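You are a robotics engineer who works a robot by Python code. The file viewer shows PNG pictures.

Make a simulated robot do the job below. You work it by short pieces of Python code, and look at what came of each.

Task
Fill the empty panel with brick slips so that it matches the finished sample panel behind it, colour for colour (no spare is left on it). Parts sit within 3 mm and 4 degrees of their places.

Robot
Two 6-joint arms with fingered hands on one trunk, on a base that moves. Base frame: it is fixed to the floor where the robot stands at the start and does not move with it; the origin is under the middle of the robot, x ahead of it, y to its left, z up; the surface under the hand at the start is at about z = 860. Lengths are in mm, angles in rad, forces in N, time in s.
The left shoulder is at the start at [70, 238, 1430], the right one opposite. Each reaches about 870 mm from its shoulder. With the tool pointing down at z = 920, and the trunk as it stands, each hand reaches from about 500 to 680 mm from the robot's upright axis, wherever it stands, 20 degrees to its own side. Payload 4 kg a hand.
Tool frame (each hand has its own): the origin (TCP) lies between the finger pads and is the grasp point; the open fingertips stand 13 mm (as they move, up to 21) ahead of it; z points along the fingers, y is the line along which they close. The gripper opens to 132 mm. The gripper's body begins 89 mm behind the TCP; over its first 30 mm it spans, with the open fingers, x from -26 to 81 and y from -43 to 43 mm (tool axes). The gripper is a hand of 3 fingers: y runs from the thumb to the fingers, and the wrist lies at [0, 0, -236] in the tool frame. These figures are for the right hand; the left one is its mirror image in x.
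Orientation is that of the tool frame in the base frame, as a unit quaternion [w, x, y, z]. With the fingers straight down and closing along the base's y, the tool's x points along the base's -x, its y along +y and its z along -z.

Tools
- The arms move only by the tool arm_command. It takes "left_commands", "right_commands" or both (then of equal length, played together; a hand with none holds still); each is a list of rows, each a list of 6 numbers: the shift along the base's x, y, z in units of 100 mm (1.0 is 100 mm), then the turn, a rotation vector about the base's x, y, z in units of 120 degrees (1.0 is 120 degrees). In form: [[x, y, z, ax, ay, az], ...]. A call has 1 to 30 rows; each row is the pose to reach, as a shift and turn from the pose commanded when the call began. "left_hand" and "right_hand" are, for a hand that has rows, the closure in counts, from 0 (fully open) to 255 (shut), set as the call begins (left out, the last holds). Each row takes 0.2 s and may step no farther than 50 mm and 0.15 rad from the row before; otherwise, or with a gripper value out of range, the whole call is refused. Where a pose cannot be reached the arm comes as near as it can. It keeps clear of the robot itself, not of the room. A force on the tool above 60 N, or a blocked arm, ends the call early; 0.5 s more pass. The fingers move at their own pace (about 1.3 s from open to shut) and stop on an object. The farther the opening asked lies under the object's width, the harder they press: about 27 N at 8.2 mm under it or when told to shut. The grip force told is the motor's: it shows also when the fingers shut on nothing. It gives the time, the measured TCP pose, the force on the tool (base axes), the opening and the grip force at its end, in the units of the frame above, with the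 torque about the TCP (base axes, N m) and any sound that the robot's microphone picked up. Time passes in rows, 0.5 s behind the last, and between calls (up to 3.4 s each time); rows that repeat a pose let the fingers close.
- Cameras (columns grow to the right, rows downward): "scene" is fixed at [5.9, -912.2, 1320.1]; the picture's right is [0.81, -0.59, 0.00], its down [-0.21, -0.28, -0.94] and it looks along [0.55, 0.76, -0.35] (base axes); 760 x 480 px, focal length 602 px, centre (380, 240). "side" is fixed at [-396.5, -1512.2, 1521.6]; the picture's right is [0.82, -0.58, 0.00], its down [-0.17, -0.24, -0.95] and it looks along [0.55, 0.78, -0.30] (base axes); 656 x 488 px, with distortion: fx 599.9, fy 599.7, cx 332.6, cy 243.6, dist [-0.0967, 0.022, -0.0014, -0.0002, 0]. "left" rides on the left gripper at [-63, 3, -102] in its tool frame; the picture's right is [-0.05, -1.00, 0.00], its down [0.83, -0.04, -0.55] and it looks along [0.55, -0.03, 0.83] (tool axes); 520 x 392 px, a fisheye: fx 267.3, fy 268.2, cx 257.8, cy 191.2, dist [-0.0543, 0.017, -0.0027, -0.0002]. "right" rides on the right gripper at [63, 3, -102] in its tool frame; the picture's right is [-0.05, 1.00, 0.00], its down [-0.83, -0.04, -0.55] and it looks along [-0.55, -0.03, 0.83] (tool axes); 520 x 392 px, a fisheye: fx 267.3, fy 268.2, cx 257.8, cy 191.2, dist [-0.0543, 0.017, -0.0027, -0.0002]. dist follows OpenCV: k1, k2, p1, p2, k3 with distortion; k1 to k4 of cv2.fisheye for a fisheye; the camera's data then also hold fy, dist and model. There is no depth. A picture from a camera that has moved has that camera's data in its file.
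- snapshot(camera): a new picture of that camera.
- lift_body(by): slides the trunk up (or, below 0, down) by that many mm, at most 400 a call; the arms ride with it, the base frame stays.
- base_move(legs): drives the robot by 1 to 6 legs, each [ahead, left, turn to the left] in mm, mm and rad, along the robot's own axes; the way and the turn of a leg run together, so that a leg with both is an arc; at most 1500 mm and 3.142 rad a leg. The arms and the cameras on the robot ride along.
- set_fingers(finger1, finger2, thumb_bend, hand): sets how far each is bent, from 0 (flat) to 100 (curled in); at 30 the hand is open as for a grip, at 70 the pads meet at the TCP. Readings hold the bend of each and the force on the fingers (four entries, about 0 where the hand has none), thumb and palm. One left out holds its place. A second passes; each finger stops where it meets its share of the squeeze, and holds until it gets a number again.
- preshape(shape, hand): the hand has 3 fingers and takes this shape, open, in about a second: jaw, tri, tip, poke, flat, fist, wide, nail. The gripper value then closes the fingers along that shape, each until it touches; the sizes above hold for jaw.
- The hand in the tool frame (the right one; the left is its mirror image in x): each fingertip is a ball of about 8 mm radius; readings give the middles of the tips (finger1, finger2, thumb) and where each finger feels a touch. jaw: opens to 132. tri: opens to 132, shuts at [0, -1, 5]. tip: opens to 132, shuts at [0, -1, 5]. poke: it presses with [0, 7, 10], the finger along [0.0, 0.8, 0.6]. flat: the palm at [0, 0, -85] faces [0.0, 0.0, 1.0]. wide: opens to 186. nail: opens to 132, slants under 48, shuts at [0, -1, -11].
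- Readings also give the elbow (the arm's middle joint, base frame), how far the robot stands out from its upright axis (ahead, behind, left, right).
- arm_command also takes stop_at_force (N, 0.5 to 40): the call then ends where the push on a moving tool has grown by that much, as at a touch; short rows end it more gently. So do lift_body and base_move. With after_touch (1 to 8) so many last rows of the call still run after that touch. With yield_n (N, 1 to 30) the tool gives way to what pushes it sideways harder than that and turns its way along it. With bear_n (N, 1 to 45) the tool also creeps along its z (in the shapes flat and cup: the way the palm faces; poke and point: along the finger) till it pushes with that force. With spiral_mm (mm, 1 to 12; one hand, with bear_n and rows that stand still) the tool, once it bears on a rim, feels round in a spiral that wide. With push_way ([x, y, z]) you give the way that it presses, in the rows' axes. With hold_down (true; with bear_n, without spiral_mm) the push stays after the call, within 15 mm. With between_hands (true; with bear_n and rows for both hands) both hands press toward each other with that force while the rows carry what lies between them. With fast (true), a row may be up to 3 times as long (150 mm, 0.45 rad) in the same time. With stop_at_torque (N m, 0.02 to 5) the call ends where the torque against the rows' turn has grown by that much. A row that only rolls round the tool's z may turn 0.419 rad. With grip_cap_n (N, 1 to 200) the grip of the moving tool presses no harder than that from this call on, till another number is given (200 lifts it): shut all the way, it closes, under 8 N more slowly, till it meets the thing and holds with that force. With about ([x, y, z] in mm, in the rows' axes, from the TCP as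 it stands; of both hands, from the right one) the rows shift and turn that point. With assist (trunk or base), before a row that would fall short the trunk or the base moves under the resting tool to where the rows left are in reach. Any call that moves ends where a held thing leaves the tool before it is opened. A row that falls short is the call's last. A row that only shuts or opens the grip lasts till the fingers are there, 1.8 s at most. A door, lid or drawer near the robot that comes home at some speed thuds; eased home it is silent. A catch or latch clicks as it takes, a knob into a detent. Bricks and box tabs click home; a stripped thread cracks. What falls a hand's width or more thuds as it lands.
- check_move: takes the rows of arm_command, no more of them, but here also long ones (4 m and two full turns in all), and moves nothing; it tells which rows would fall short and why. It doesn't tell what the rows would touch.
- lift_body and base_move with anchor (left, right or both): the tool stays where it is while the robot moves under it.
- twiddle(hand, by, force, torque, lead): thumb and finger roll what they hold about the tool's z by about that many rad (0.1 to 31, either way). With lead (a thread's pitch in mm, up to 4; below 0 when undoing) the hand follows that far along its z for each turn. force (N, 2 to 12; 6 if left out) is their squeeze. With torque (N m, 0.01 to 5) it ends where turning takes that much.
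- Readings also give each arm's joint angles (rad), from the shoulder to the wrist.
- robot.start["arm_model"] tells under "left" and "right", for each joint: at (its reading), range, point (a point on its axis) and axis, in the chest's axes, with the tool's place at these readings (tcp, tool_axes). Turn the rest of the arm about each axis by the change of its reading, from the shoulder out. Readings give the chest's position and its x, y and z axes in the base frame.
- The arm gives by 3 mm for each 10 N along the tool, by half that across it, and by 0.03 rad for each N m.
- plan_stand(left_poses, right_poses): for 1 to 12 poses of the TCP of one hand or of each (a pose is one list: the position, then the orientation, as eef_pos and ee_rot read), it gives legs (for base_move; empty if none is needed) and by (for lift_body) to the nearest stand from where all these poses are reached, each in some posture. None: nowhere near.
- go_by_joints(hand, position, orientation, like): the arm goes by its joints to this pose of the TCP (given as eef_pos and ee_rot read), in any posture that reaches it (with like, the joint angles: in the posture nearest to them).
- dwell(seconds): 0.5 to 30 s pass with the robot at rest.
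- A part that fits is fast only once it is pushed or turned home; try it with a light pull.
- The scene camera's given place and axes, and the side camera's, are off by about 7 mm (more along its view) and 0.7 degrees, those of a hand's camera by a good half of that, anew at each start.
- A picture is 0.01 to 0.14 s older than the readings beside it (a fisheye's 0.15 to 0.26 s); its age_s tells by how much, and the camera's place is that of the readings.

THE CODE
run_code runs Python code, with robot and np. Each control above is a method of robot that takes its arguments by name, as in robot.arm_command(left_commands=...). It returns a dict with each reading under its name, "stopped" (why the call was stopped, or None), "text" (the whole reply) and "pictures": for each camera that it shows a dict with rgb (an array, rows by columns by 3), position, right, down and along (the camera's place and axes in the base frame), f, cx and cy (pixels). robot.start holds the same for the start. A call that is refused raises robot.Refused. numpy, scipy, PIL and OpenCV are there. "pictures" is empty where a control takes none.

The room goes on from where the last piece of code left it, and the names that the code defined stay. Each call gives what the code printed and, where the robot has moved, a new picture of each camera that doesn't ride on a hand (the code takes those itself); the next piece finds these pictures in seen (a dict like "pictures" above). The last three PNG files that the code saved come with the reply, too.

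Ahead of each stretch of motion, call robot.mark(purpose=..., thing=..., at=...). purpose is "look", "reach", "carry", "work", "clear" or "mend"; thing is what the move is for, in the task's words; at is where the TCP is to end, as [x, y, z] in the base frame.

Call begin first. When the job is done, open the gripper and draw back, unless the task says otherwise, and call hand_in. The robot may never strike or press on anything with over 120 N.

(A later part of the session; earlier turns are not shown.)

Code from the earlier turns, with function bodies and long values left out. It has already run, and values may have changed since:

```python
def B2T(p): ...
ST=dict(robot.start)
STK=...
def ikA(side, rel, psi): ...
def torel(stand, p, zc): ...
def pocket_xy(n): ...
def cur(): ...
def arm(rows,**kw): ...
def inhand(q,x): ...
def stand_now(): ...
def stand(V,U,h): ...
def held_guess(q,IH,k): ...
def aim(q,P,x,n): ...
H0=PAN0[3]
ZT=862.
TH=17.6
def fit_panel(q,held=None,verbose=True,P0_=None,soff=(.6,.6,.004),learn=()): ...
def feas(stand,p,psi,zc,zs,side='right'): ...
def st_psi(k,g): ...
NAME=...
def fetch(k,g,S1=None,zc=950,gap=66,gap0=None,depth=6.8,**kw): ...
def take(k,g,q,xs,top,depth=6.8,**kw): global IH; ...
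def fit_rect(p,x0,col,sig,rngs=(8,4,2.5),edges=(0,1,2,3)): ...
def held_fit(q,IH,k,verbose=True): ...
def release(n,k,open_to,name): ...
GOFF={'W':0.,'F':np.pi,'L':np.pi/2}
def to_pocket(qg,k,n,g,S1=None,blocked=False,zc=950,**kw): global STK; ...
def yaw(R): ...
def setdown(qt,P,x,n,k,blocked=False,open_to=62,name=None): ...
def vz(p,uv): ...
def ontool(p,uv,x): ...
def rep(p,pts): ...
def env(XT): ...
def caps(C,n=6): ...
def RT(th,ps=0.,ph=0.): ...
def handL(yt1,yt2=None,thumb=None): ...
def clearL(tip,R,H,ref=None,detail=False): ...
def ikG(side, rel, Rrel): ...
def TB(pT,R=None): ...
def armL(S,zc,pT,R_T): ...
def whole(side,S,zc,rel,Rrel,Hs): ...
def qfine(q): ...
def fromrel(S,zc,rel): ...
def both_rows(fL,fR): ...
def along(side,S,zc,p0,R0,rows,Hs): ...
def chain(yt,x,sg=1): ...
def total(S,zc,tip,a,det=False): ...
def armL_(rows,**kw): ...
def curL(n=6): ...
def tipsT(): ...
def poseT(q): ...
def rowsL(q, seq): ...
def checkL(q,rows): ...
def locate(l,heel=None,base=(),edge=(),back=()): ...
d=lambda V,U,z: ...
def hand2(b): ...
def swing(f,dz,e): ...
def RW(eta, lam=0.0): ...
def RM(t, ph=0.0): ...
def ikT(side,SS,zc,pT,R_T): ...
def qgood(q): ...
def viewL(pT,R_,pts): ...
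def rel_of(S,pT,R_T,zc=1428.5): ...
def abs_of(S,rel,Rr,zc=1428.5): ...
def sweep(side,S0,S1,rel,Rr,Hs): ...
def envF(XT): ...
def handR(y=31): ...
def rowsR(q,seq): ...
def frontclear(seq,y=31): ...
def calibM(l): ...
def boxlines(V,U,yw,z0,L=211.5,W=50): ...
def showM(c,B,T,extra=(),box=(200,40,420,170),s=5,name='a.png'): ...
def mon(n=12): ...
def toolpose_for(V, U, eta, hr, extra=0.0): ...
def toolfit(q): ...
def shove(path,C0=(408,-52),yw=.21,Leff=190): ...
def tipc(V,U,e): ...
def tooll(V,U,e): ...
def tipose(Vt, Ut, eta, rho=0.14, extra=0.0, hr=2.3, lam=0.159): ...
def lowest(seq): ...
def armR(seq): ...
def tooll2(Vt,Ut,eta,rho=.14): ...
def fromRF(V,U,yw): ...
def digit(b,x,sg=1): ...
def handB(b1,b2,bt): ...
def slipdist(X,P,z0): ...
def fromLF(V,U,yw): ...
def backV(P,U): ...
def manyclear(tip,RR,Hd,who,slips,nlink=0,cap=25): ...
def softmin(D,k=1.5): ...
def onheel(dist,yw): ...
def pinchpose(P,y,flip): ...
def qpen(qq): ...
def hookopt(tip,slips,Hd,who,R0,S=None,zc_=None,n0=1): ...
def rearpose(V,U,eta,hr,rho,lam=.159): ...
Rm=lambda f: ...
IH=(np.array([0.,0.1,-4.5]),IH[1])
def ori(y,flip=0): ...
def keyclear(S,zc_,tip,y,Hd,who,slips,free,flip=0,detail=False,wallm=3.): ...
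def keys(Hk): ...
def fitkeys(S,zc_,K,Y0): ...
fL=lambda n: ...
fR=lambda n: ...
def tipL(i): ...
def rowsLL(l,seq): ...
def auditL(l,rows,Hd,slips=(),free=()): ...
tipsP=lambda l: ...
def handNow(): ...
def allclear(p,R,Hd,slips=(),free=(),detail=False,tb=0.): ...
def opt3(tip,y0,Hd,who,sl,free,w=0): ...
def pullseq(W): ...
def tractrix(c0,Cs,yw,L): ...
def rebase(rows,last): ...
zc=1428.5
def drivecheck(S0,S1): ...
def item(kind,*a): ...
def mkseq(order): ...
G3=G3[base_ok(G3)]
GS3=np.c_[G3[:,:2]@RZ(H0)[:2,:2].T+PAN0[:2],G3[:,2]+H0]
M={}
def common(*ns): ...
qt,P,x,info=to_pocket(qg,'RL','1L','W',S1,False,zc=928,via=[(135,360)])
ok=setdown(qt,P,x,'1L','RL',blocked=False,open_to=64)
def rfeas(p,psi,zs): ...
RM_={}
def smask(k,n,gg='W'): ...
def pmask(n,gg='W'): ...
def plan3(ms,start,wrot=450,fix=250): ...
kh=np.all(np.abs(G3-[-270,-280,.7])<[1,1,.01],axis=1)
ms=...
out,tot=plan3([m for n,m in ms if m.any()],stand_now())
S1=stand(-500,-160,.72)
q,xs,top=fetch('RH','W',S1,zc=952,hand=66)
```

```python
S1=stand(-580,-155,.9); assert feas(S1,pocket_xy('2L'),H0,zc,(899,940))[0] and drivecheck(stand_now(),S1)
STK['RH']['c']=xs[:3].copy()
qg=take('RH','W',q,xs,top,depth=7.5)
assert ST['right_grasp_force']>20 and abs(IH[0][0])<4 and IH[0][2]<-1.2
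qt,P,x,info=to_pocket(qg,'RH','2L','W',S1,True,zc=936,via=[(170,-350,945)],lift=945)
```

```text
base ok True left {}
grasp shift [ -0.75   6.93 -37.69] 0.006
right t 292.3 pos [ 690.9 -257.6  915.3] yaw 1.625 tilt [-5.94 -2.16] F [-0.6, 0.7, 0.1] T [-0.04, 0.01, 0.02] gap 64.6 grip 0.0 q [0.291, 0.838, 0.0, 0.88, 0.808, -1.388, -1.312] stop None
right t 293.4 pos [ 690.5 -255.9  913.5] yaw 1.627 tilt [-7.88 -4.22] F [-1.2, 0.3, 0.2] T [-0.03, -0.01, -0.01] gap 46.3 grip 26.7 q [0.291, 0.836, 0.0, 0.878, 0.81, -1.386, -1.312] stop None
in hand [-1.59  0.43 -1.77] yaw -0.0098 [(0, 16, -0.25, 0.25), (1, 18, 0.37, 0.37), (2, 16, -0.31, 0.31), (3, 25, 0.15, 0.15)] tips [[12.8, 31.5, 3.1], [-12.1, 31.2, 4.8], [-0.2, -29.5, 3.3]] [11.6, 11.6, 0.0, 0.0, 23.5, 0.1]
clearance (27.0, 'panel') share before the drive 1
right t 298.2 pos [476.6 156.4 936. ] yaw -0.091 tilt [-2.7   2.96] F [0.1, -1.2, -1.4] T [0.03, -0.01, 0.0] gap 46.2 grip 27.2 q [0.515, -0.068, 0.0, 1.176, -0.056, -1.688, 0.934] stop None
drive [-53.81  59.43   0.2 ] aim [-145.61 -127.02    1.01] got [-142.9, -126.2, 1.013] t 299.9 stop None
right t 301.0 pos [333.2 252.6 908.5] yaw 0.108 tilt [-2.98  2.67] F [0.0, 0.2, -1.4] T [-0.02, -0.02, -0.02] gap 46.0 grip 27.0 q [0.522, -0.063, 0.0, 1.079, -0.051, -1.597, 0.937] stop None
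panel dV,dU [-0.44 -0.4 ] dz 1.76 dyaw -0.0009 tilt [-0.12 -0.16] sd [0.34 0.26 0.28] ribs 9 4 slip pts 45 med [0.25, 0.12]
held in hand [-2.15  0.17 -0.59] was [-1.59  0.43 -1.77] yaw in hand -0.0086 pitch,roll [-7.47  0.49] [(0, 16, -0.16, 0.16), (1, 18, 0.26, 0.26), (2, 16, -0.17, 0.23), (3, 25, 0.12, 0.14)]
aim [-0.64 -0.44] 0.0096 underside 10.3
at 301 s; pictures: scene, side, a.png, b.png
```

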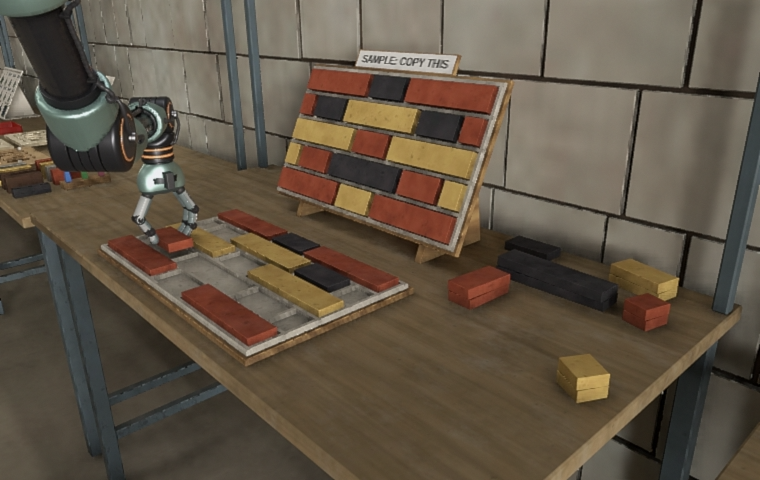

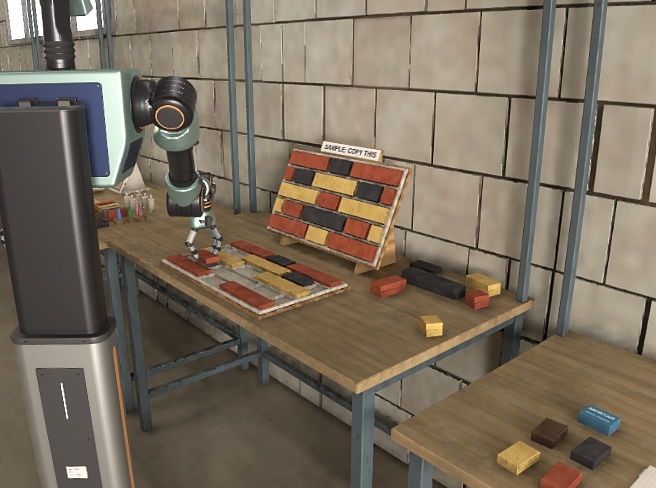

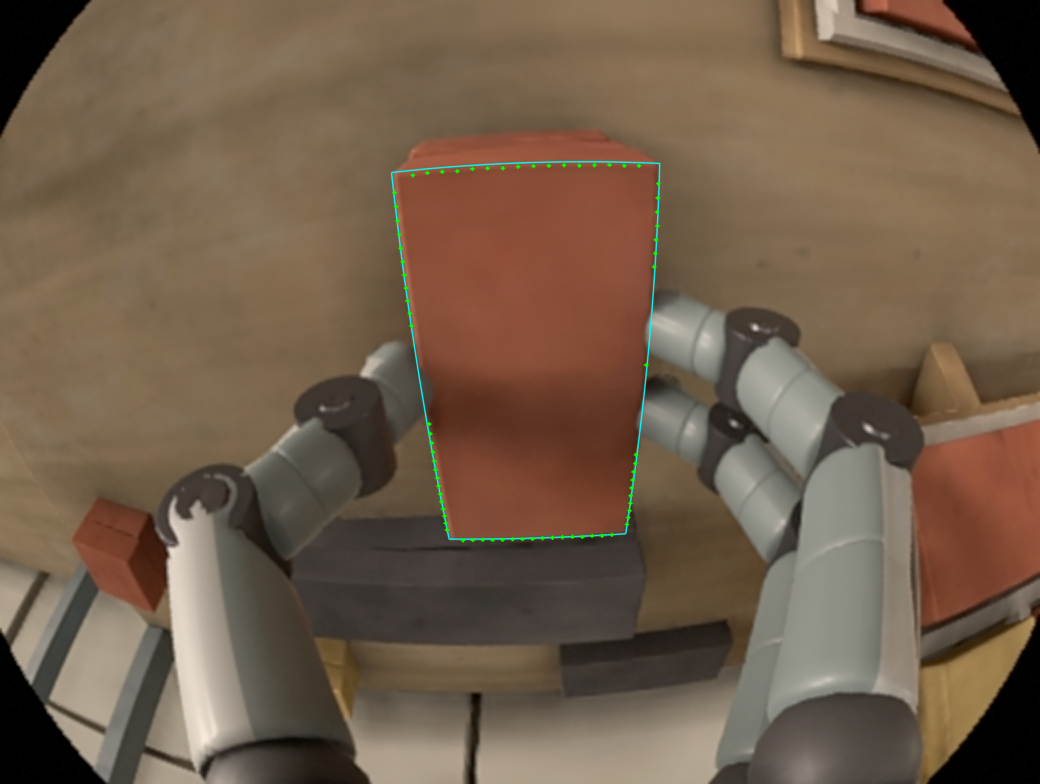

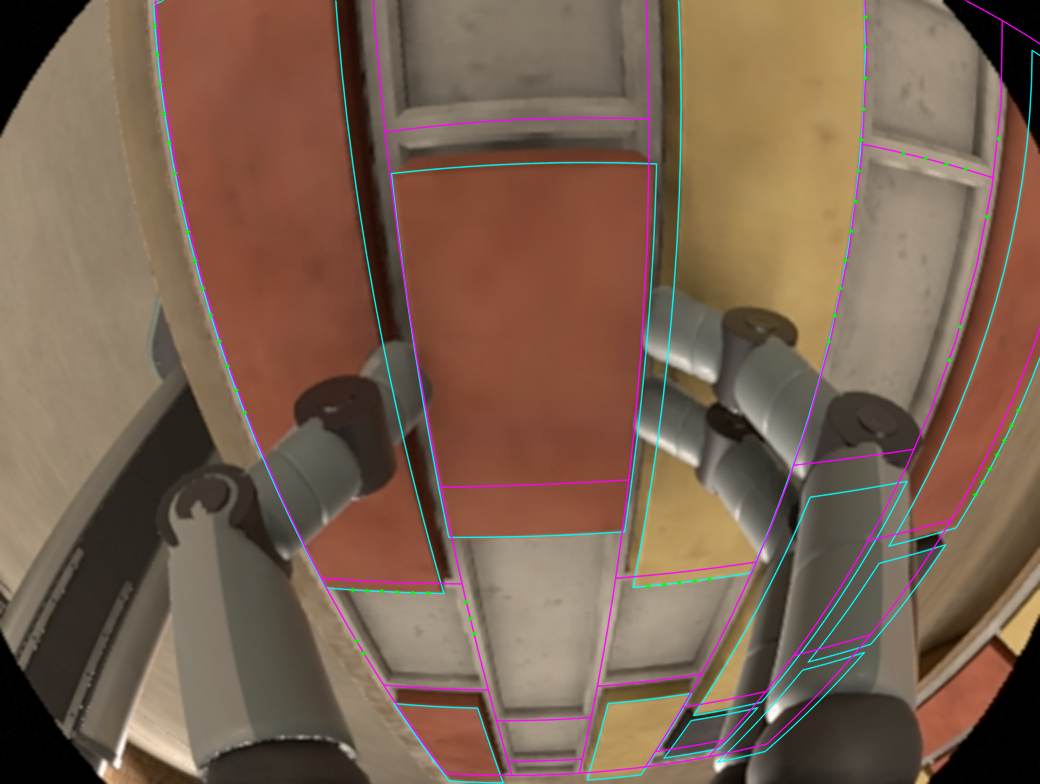

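```python
ok=setdown(qt,P,x,'2L','RH',blocked=True,open_to=62); print(ok)
```

```text
set: shift [-0.64 -0.44] 0.0096 dz -3.8 underside then 6.6 over the ribs
right t 302.1 pos [333.  252.  905.1] yaw 0.116 tilt [-2.82 -0.16] F [-1.0, -0.3, -1.5] T [0.01, 0.01, -0.01] gap 46.0 grip 27.1 q [0.52, -0.063, 0.0, 1.072, -0.052, -1.59, 0.929] stop None
panel dV,dU [0.21 0.08] dz 1.18 dyaw -0.0011 tilt [ 0.95 -0.89] sd [0.33 0.25 0.28] ribs 10 4 slip pts 45 med [0.21, 0.09]
held in hand [-2.1   0.18 -0.67] was [-1.59  0.43 -1.77] yaw in hand -0.0087 pitch,roll [-8.23  0.28] [(0, 16, -0.13, 0.13), (1, 18, 0.21, 0.21), (2, 16, -0.14, 0.2), (3, 25, 0.07, 0.1)]
left over [0.59 0.86] 0.0010 underside 7.2
right t 303.3 pos [332.2 252.2 906. ] yaw 0.116 tilt [-1.49  1.33] F [0.6, -0.3, 0.0] T [-0.02, -0.02, 0.0] gap 61.3 grip 0.0 q [0.524, -0.065, 0.0, 1.068, -0.052, -1.588, 0.93] stop None
panel dV,dU [-0.44  0.28] dz 1.94 dyaw -0.0008 tilt [ 1.29 -0.08] sd [0.3  0.25 0.25] ribs 13 4 slip pts 77 med [0.38, 0.13]
laid 2L [-0.47 -0.2  -0.  ] -0.0025
  own fit dz 0.1 [-0.46  0.09] [(0, 16, -1.74, 1.74), (1, 33, 0.1, 0.14), (2, 16, -0.13, 0.13), (3, 33, 0.1, 0.1)]
True
at 303 s; pictures: scene, side, a.png
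```

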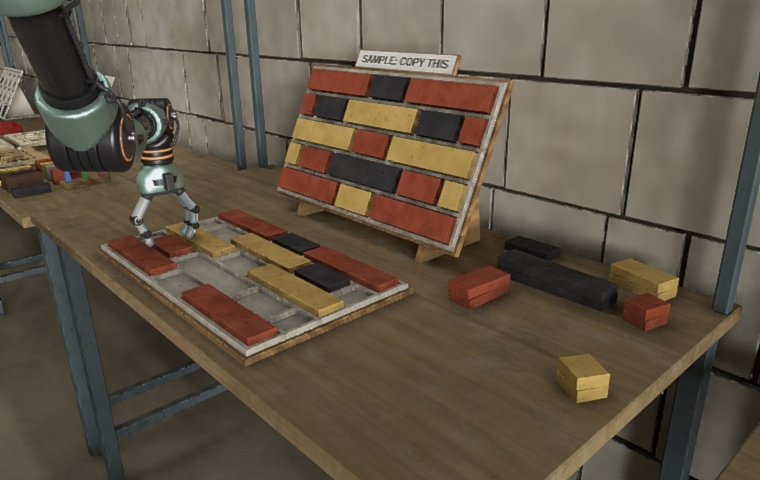

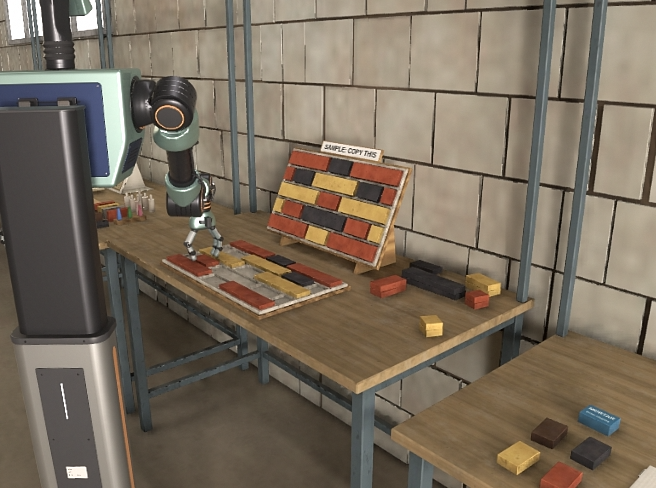

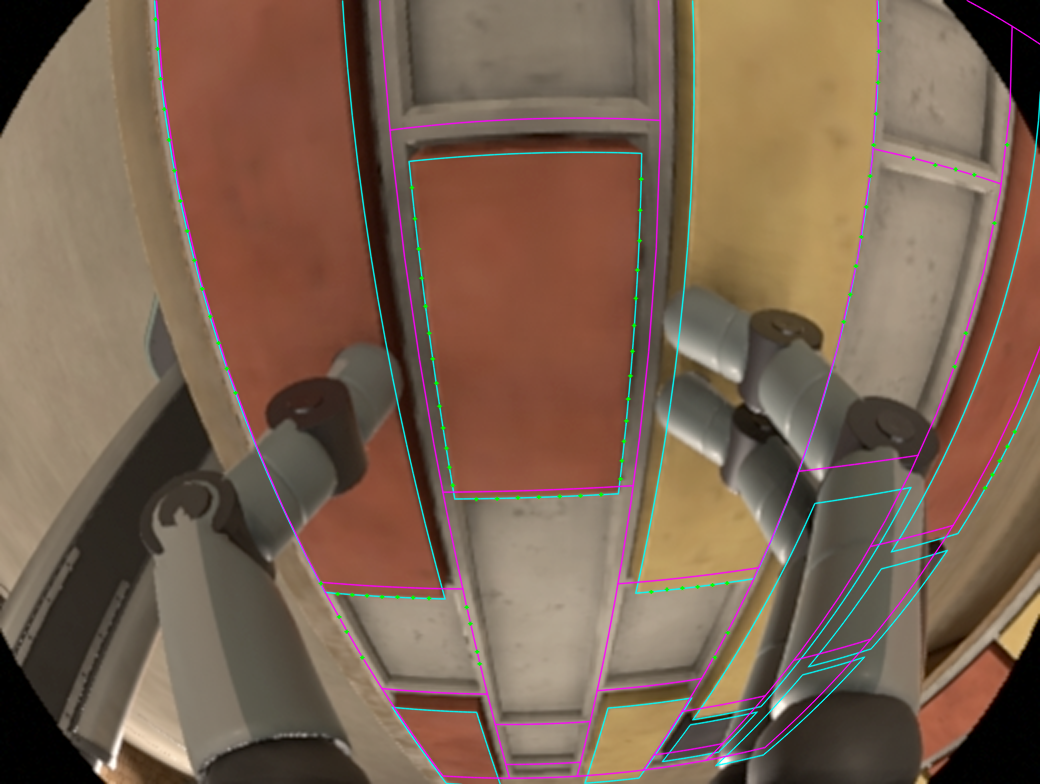

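```python
m=M['RH']&M['3C']&M['2R']&(G3[:,1]>=-320); print(G3[m].round(2).tolist())
S1=stand(-505,-290,.88)
for p_,ps in [(np.r_[STK['RH']['c'][:2],935],st_psi('RH','W')),(np.r_[STK['RH']['c'][:2],876],st_psi('RH','W')),(np.r_[pocket_xy('3C'),930],H0),(np.r_[pocket_xy('2R'),930],H0)]: print(ikA('right',torel(S1,p_,zc),ps-S1[2]).round(2))
assert drivecheck(stand_now(),S1)
q,xs,top=fetch('RH','W',S1,zc=935,hand=66,via2=[(165,-340,935)])
```

```text
[[-520.0, -320.0, 0.95], [-520.0, -310.0, 0.95], [-510.0, -320.0, 0.9], [-510.0, -320.0, 0.95], [-510.0, -310.0, 0.9], [-510.0, -300.0, 0.9], [-510.0, -290.0, 0.9], [-510.0, -280.0, 0.9], [-510.0, -270.0, 0.85], [-510.0, -260.0, 0.85], [-510.0, -250.0, 0.85], [-510.0, -240.0, 0.85], [-500.0, -310.0, 0.9], [-500.0, -300.0, 0.9], [-500.0, -290.0, 0.9], [-500.0, -250.0, 0.85], [-500.0, -200.0, 0.8]]
[[ 0.16  0.9   0.    1.07  0.9  -1.41 -1.03]]
[[ 0.27  0.78  0.    0.83  0.78 -1.29 -1.15]]
[[ 0.42 -0.08  0.    1.28 -0.07 -1.71  0.9 ]]
[[-0.12  0.11 -0.    1.96  0.12 -1.84  0.92]]
base ok True left {}
clearance (26.5, 'sample') share before the drive 1
right t 307.7 pos [526.8 -86.7 935. ] yaw 1.655 tilt [-11.99  -0.5 ] F [0.1, 1.0, -0.3] T [0.01, -0.02, 0.02] gap 64.3 grip 0.1 q [-0.087, 0.941, 0.0, 1.452, 0.96, -1.419, -0.738] stop None
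drive [ -60.33 -141.03   -0.02] aim [ -56.43 -253.1     0.99] got [-57.6, -253.9, 0.996] t 309.8 stop None
right t 310.8 pos [ 693.3 -259.   936.5] yaw 1.623 tilt [-7.89 -4.21] F [-0.6, 0.1, 0.3] T [-0.02, 0.0, -0.05] gap 64.3 grip 0.0 q [0.155, 0.915, 0.0, 1.075, 0.916, -1.426, -1.023] stop None
RH [ 693.32 -259.06    1.58  897.56] moved [ 1.17 -1.9  -0.05] dz 0.4 [(0, 13, -0.25, 0.25), (1, 33, 0.08, 0.12), (2, 16, -0.22, 0.22), (3, 33, 0.07, 0.11)]
at 311 s; pictures: scene, side, a.png
```

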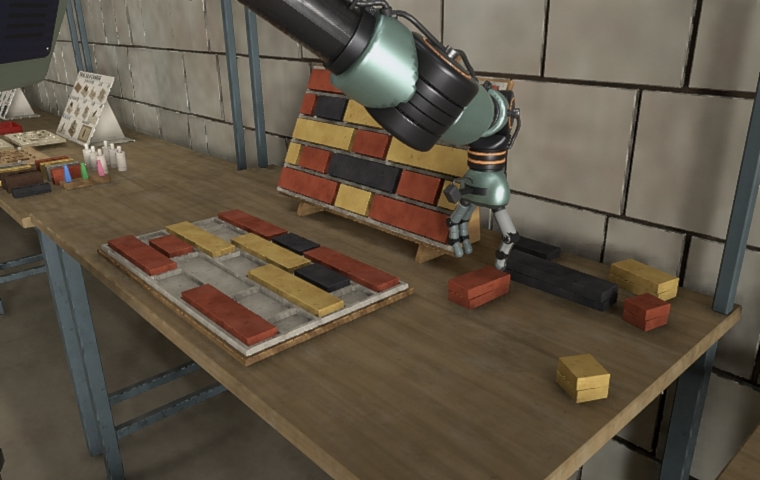

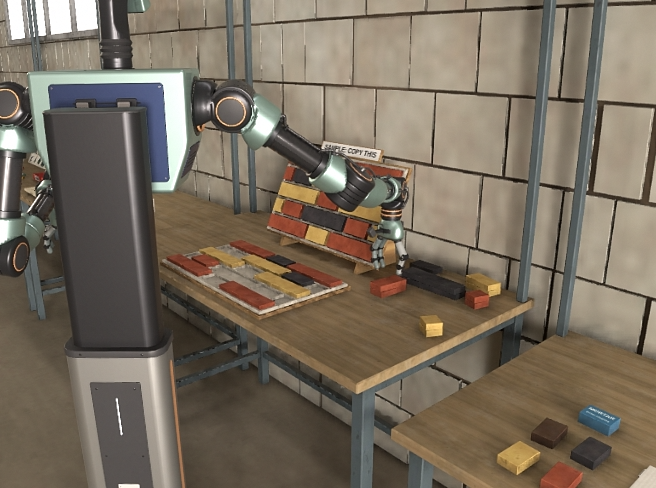

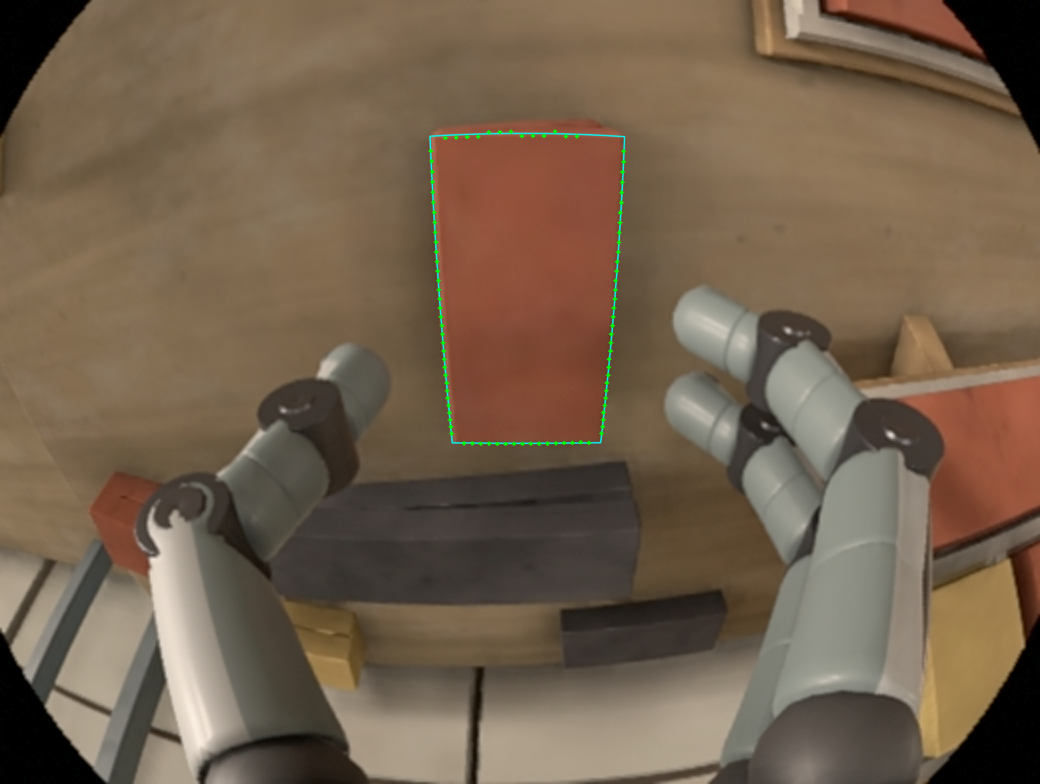

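```python
STK['RH']['c']=xs[:3].copy()
qg=take('RH','W',q,xs,top,depth=8.)
assert ST['right_grasp_force']>20 and abs(IH[0][0])<4 and IH[0][2]<-1.2
qt,P,x,info=to_pocket(qg,'RH','3C','W',None,True,zc=932,via=[(175,-345,932)])
```

```text
grasp shift [  0.24  -0.51 -42.3 ] -0.046
right t 311.9 pos [ 693.2 -258.4  893.3] yaw 1.579 tilt [-3.99 -2.02] F [-0.1, -0.4, -0.5] T [-0.03, -0.04, -0.01] gap 64.3 grip 0.1 q [0.223, 0.824, 0.0, 0.916, 0.826, -1.344, -1.063] stop None
right t 313.9 pos [ 693.7 -258.7  893.1] yaw 1.579 tilt [-3.99 -2.02] F [-0.7, -0.5, -0.3] T [0.01, 0.02, 0.04] gap 45.3 grip 26.9 q [0.225, 0.824, 0.0, 0.915, 0.826, -1.344, -1.066] stop None
in hand [ 0.27  0.41 -4.27] yaw -0.0001 [(0, 16, -0.27, 0.27), (1, 17, 0.25, 0.25), (2, 16, -0.34, 0.34), (3, 25, 0.16, 0.17)] tips [[11.9, 31.2, 4.6], [-12.2, 32.1, 5.0], [-0.2, -30.0, 3.5]] [12.4, 12.4, 0.1, 0.1, 24.8, 0.0]
clearance (23.0, 'panel')
right t 318.1 pos [413.4  88.6 907.8] yaw 0.110 tilt [-7.29  3.85] F [0.4, -0.1, -1.7] T [-0.01, 0.03, -0.01] gap 45.3 grip 27.4 q [0.415, -0.063, 0.0, 1.243, -0.051, -1.655, 0.904] stop None
panel dV,dU [ 0.78 -0.73] dz 0.27 dyaw -0.0013 tilt [ 2.45 -0.06] sd [0.31 0.56 0.23] ribs 13 7 slip pts 69 med [0.18, 0.27]
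held in hand [-0.1   0.55 -3.33] was [ 0.27  0.41 -4.27] yaw in hand 0.0013 pitch,roll [-5.23  3.62] [(0, 16, -1.69, 1.69), (1, 18, 0.26, 0.26), (2, 16, -0.25, 0.25), (3, 25, 0.17, 0.17)]
aim [ 0.76 -0.66] -0.0026 underside 12.9
at 318 s; pictures: scene, side, a.png, b.png
```

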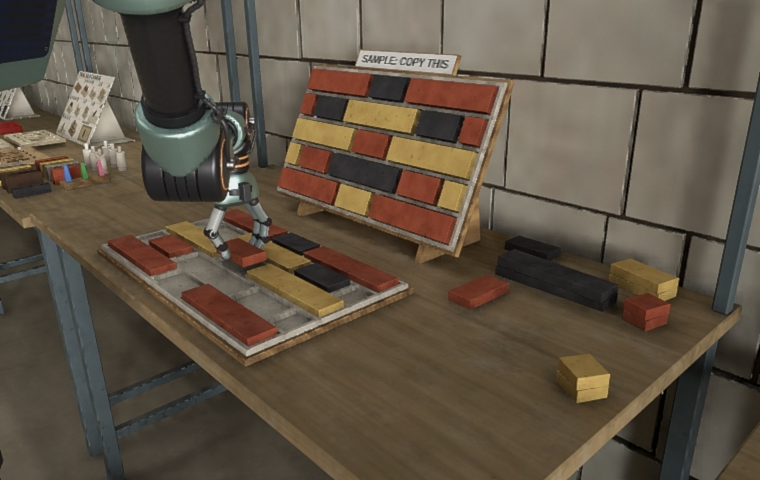

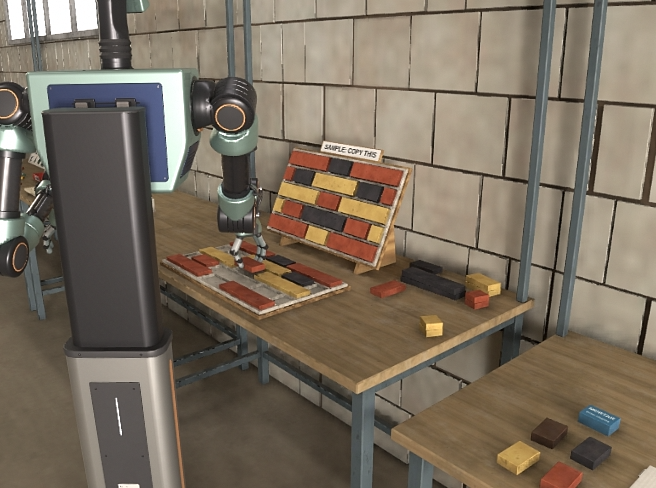

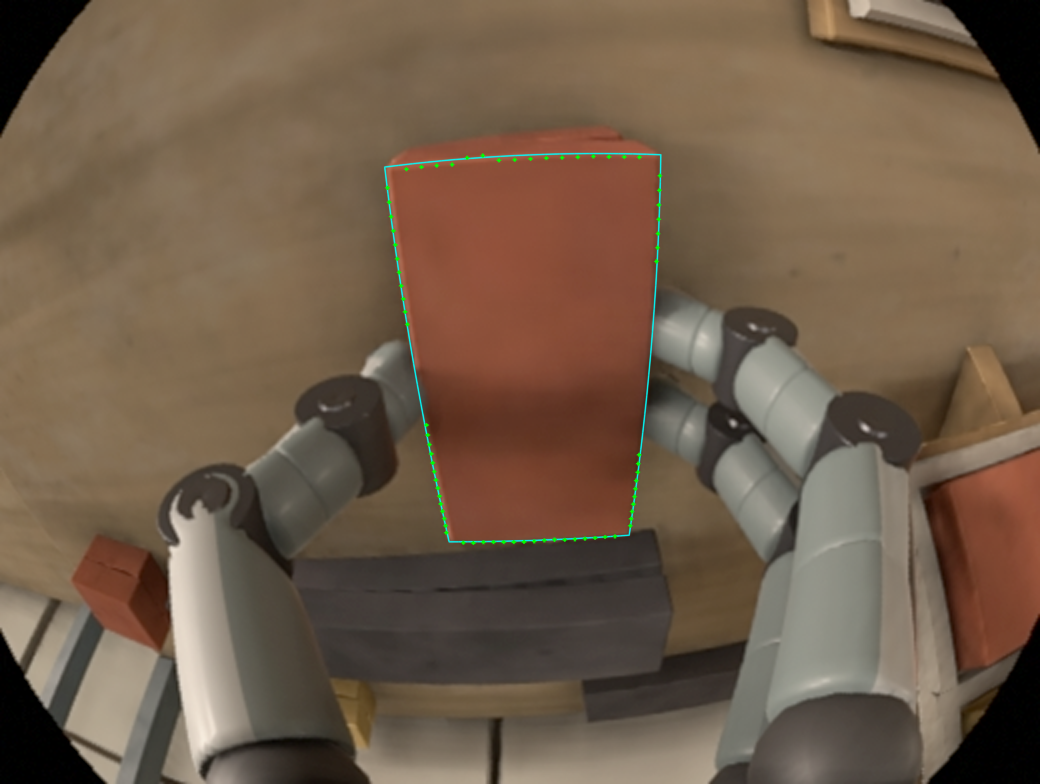

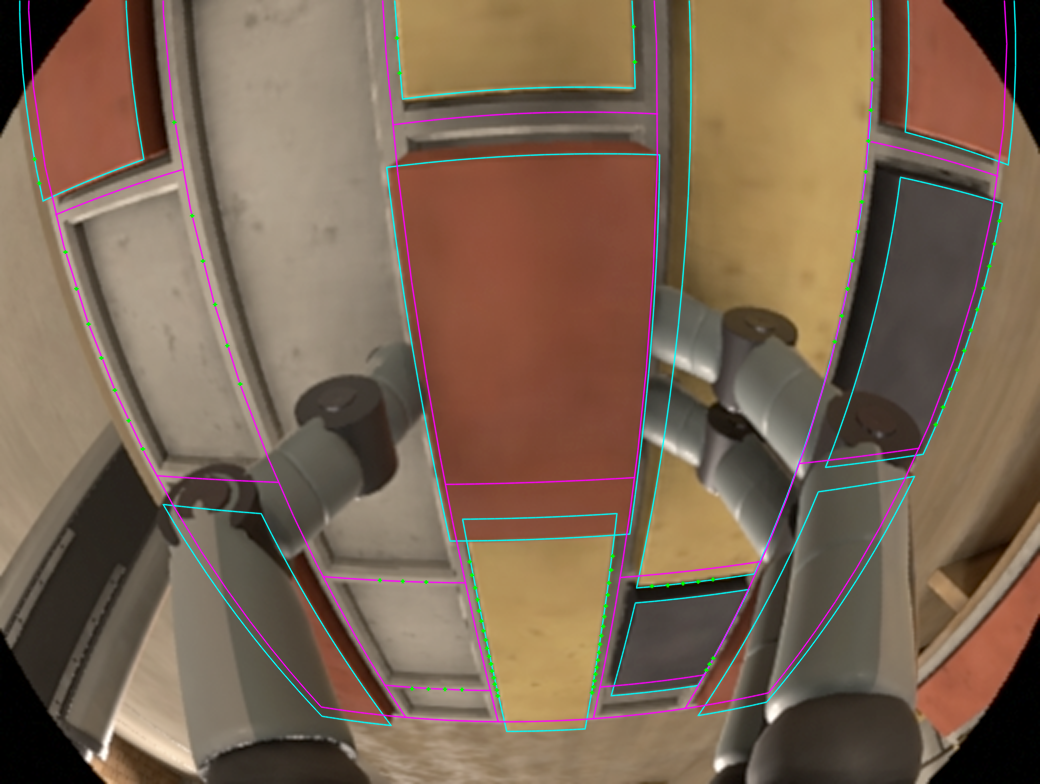

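```python
ok=setdown(qt,P,x,'3C','RH',blocked=True,open_to=64); print(ok)
if ok:
    import shutil; shutil.copy('a.png','c.png')
    STK['RH']['c'][2]+=.04
    q,xs,top=fetch('RH','W',None,zc=925,via=[(170,-345,925)])
```

```text
set: shift [ 0.76 -0.66] -0.0026 dz -3.6 underside then 9.3 over the ribs
right t 318.9 pos [414.7  90.  902.8] yaw 0.110 tilt [-7.29  3.85] F [1.0, 0.3, -1.5] T [0.04, 0.03, -0.04] gap 45.3 grip 27.9 q [0.415, -0.059, 0.0, 1.229, -0.047, -1.642, 0.904] stop None
panel dV,dU [-0.54  0.76] dz 0.74 dyaw -0.0020 tilt [ 1.61 -0.34] sd [0.3  0.58 0.22] ribs 14 3 slip pts 69 med [0.16, 0.24]
held in hand [-0.88  0.53 -3.03] was [ 0.27  0.41 -4.27] yaw in hand 0.0005 pitch,roll [-1.3   5.27] [(0, 5, -1.13, 1.13), (1, 19, 0.11, 0.12), (2, 16, -0.13, 0.17), (3, 25, 0.07, 0.09)]
left over [-1.5   1.68] -0.0025 underside 8.1
NOT RELEASED
False
at 319 s; pictures: scene, side, a.png
```

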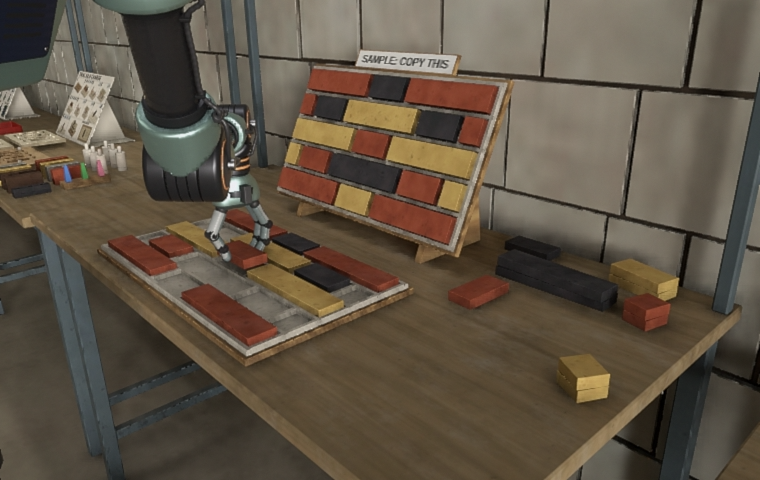

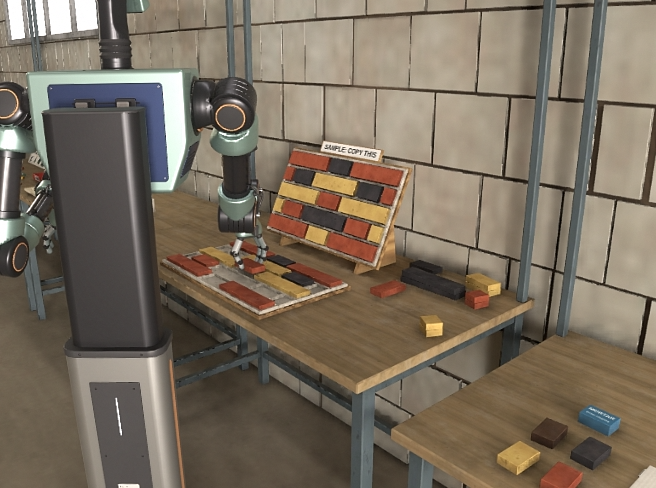

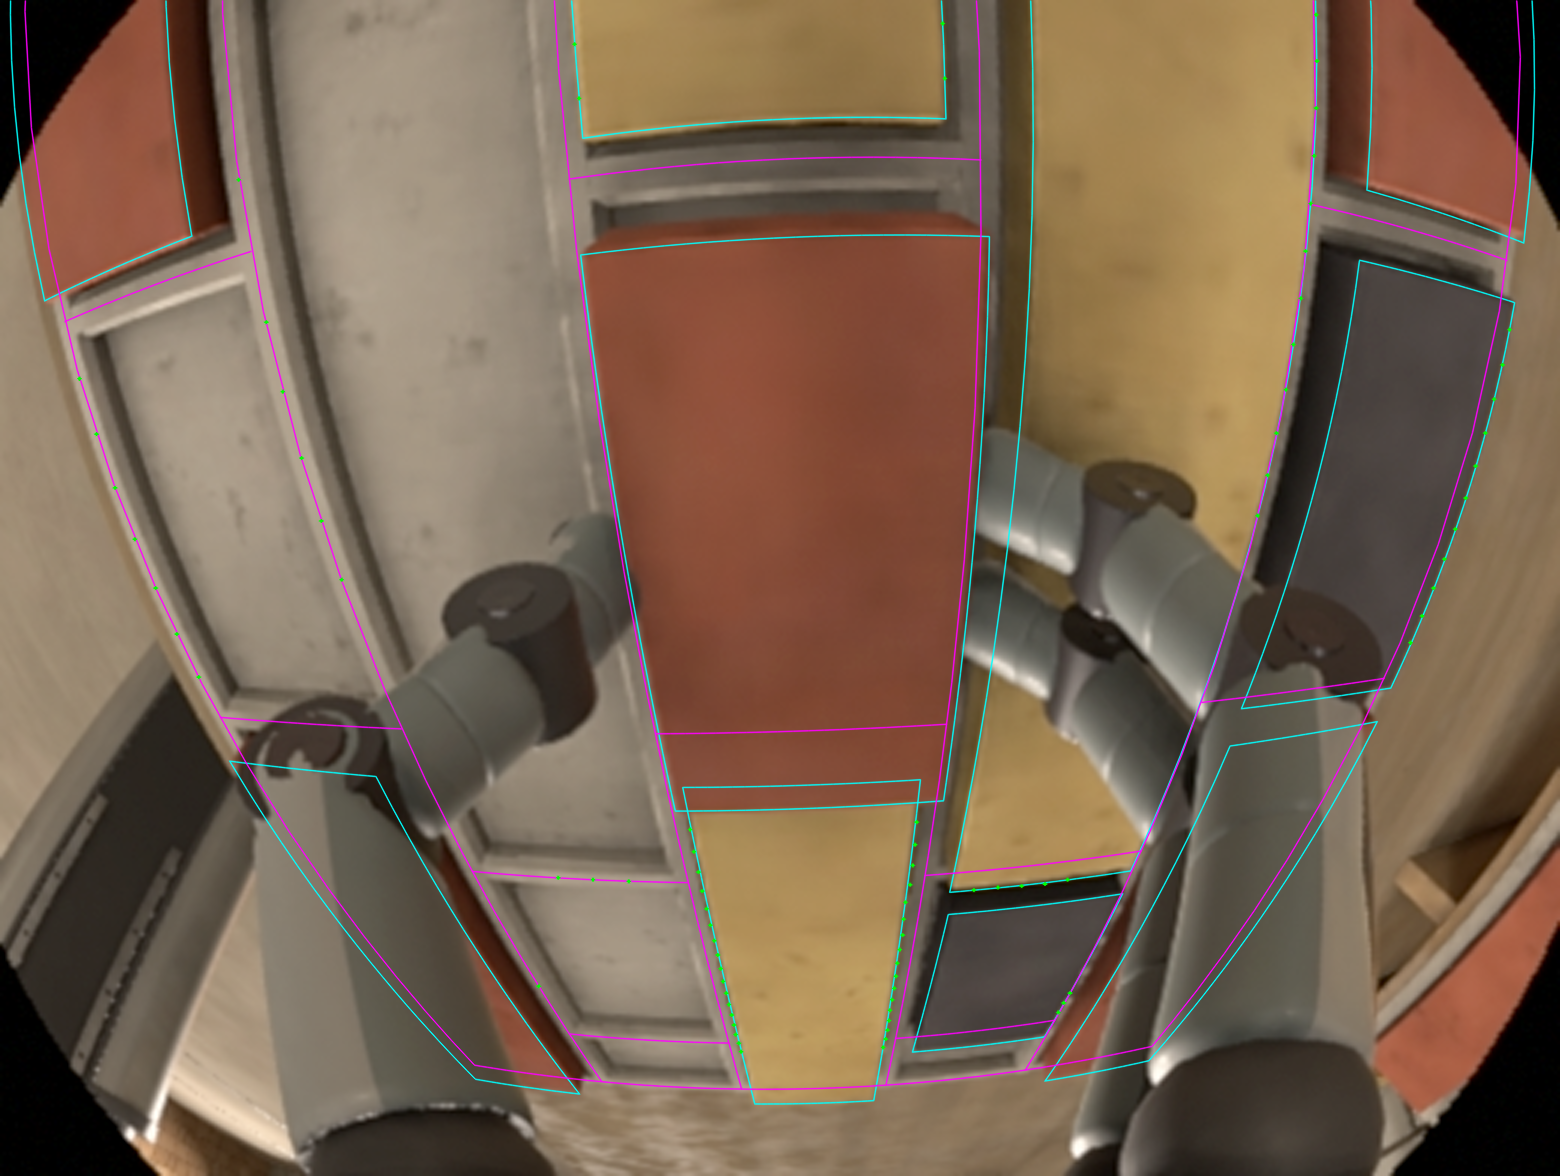

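```python
def touchup(n,k,open_to=64,lim=1.6):
    q=cur(); P,qt,info=fit_panel(q,held_guess(q,IH,k)); x,E=held_fit(qt,IH,k); dd,dyaw=aim(qt,P,x,n); print('left over',dd,'%.4f'%dyaw)
    if np.abs(dd).max()>lim-.3:
        arm([np.r_[dd*.85/100,0,0,0,0]],stop_at_force=6)
        q=cur(); P,qt,info=fit_panel(q,held_guess(q,IH,k)); x,E=held_fit(qt,IH,k); dd,dyaw=aim(qt,P,x,n); print('left over',dd,'%.4f'%dyaw,'underside %.1f'%(x[3]-TH-P[2]))
    if np.abs(dd).max()>lim: print('NOT RELEASED'); return False
    return release(n,k,open_to,NAME[k]+' brick slip in its pocket')
ok=touchup('3C','RH'); print(ok)
```

```text
panel dV,dU [-0.53  0.75] dz 0.76 dyaw -0.0020 tilt [ 1.55 -0.34] sd [0.31 0.59 0.22] ribs 13 3 slip pts 70 med [0.17, 0.3]
held in hand [ 0.95  0.7  -3.83] was [ 0.27  0.41 -4.27] yaw in hand 0.0044 pitch,roll [-13.95   4.57] [(0, 12, -0.41, 0.41), (1, 18, 1.22, 1.22), (2, 16, -0.24, 0.24), (3, 26, 0.13, 0.13)]
left over [-1.53  0.39] -0.0065
right t 319.6 pos [412.5  89.  903.1] yaw 0.110 tilt [-7.29  3.85] F [1.3, -0.7, -2.1] T [0.01, 0.0, -0.01] gap 45.3 grip 27.4 q [0.412, -0.065, 0.0, 1.232, -0.051, -1.642, 0.904] stop None
panel dV,dU [-0.16  0.36] dz 1.58 dyaw -0.0005 tilt [ 1.73 -0.38] sd [0.3  0.62 0.22] ribs 14 3 slip pts 67 med [0.17, 0.22]
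held in hand [-0.05  0.57 -3.33] was [ 0.27  0.41 -4.27] yaw in hand 0.0014 pitch,roll [-6.22  4.56] [(0, 16, -1.71, 1.71), (1, 18, 0.31, 0.31), (2, 16, -0.27, 0.27), (3, 25, 0.16, 0.16)]
left over [0.19 1.09] -0.0030 underside 7.4
right t 320.8 pos [411.6  89.2 904.7] yaw 0.110 tilt [-7.29  3.85] F [-1.8, -0.9, 1.4] T [0.04, -0.04, -0.03] gap 62.0 grip 0.0 q [0.412, -0.065, 0.0, 1.234, -0.052, -1.644, 0.906] stop None
panel dV,dU [-0.43  0.04] dz 1.84 dyaw -0.0017 tilt [ 1.91 -0.65] sd [0.3  0.56 0.2 ] ribs 14 3 slip pts 106 med [0.17, 0.22]
laid 3C [-0.75 -1.28 -0.01] -0.0083
  own fit dz 0.1 [-0.77 -1.05] [(0, 15, -2.04, 2.04), (1, 33, 0.09, 0.13), (2, 16, -0.14, 0.16), (3, 33, 0.07, 0.09)]
True
at 321 s; pictures: scene, side, a.png
```

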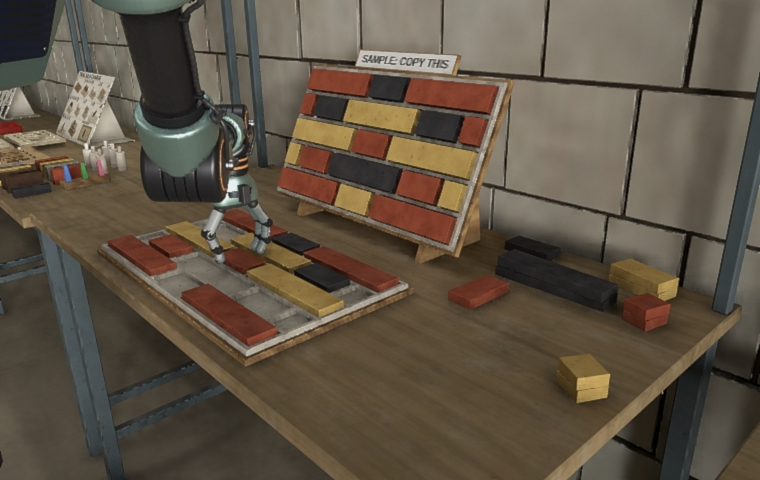

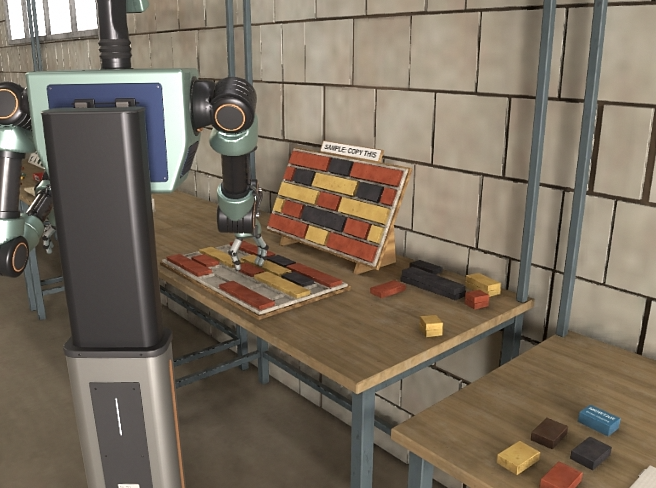

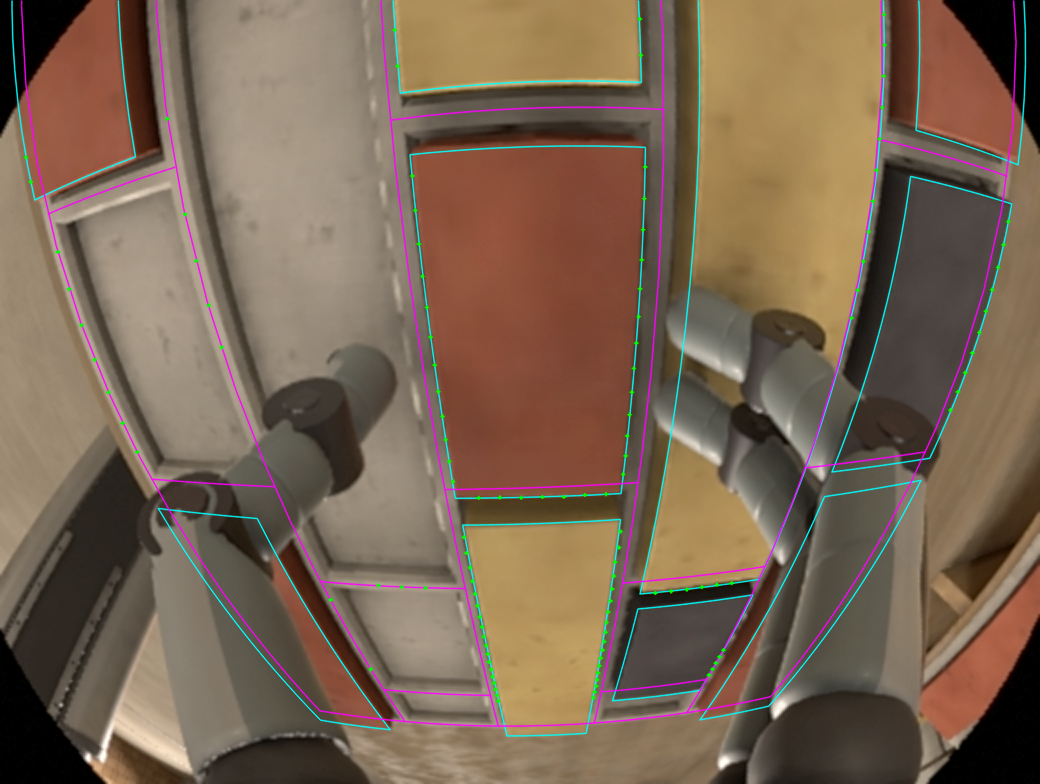

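```python
def held_fit(q,IH,k,verbose=True):
    x0=held_guess(q,IH,k); sg=[2,2,.03,1.,.01,.01,.004,.003]; x,info,E=fit_rect(q,x0,k[0],sg,rngs=(6,3,2.5))
    e0=[i for i in info if i[0]==0]
    if e0 and (e0[0][1]<14 or max(i[3] for i in info)>.45): x,info,E=fit_rect(q,x0,k[0],sg,rngs=(6,3,2.5),edges=(1,2,3))
    ih=inhand(q,x); xa=x.copy(); wt=.8 if k[1]=='L' else .3
    xa[:2]+=q['tR'][:2,0]*(IH[0][0]-ih[0][0])*wt   # it cannot slide along the pads
    if verbose: print('held in hand',ih[0],'was',IH[0],'yaw in hand %.4f'%(x[2]-yaw(q['tR'])),'pitch,roll',x[6:]*1000,info)
    return xa,E
STK['RH']['c'][2]+=.04
q,xs,top=fetch('RH','W',None,zc=925,via=[(170,-345,925)],hand=66)
```

```text
clearance (22.0, 'panel')
right t 325.2 pos [ 692.6 -258.2  916.1] yaw 1.611 tilt [-2.   -0.04] F [-0.9, 0.6, 0.6] T [0.02, -0.06, 0.01] gap 65.7 grip 0.1 q [0.176, 0.873, 0.0, 1.012, 0.874, -1.382, -1.045] stop None
RH [ 692.04 -257.73    1.64  880.17] moved [-1.28  1.33  0.02] dz 0.6 [(0, 14, -0.57, 0.57), (1, 33, 0.04, 0.1), (2, 16, -0.15, 0.17), (3, 33, 0.04, 0.06)]
at 325 s; pictures: scene, side, a.png
```

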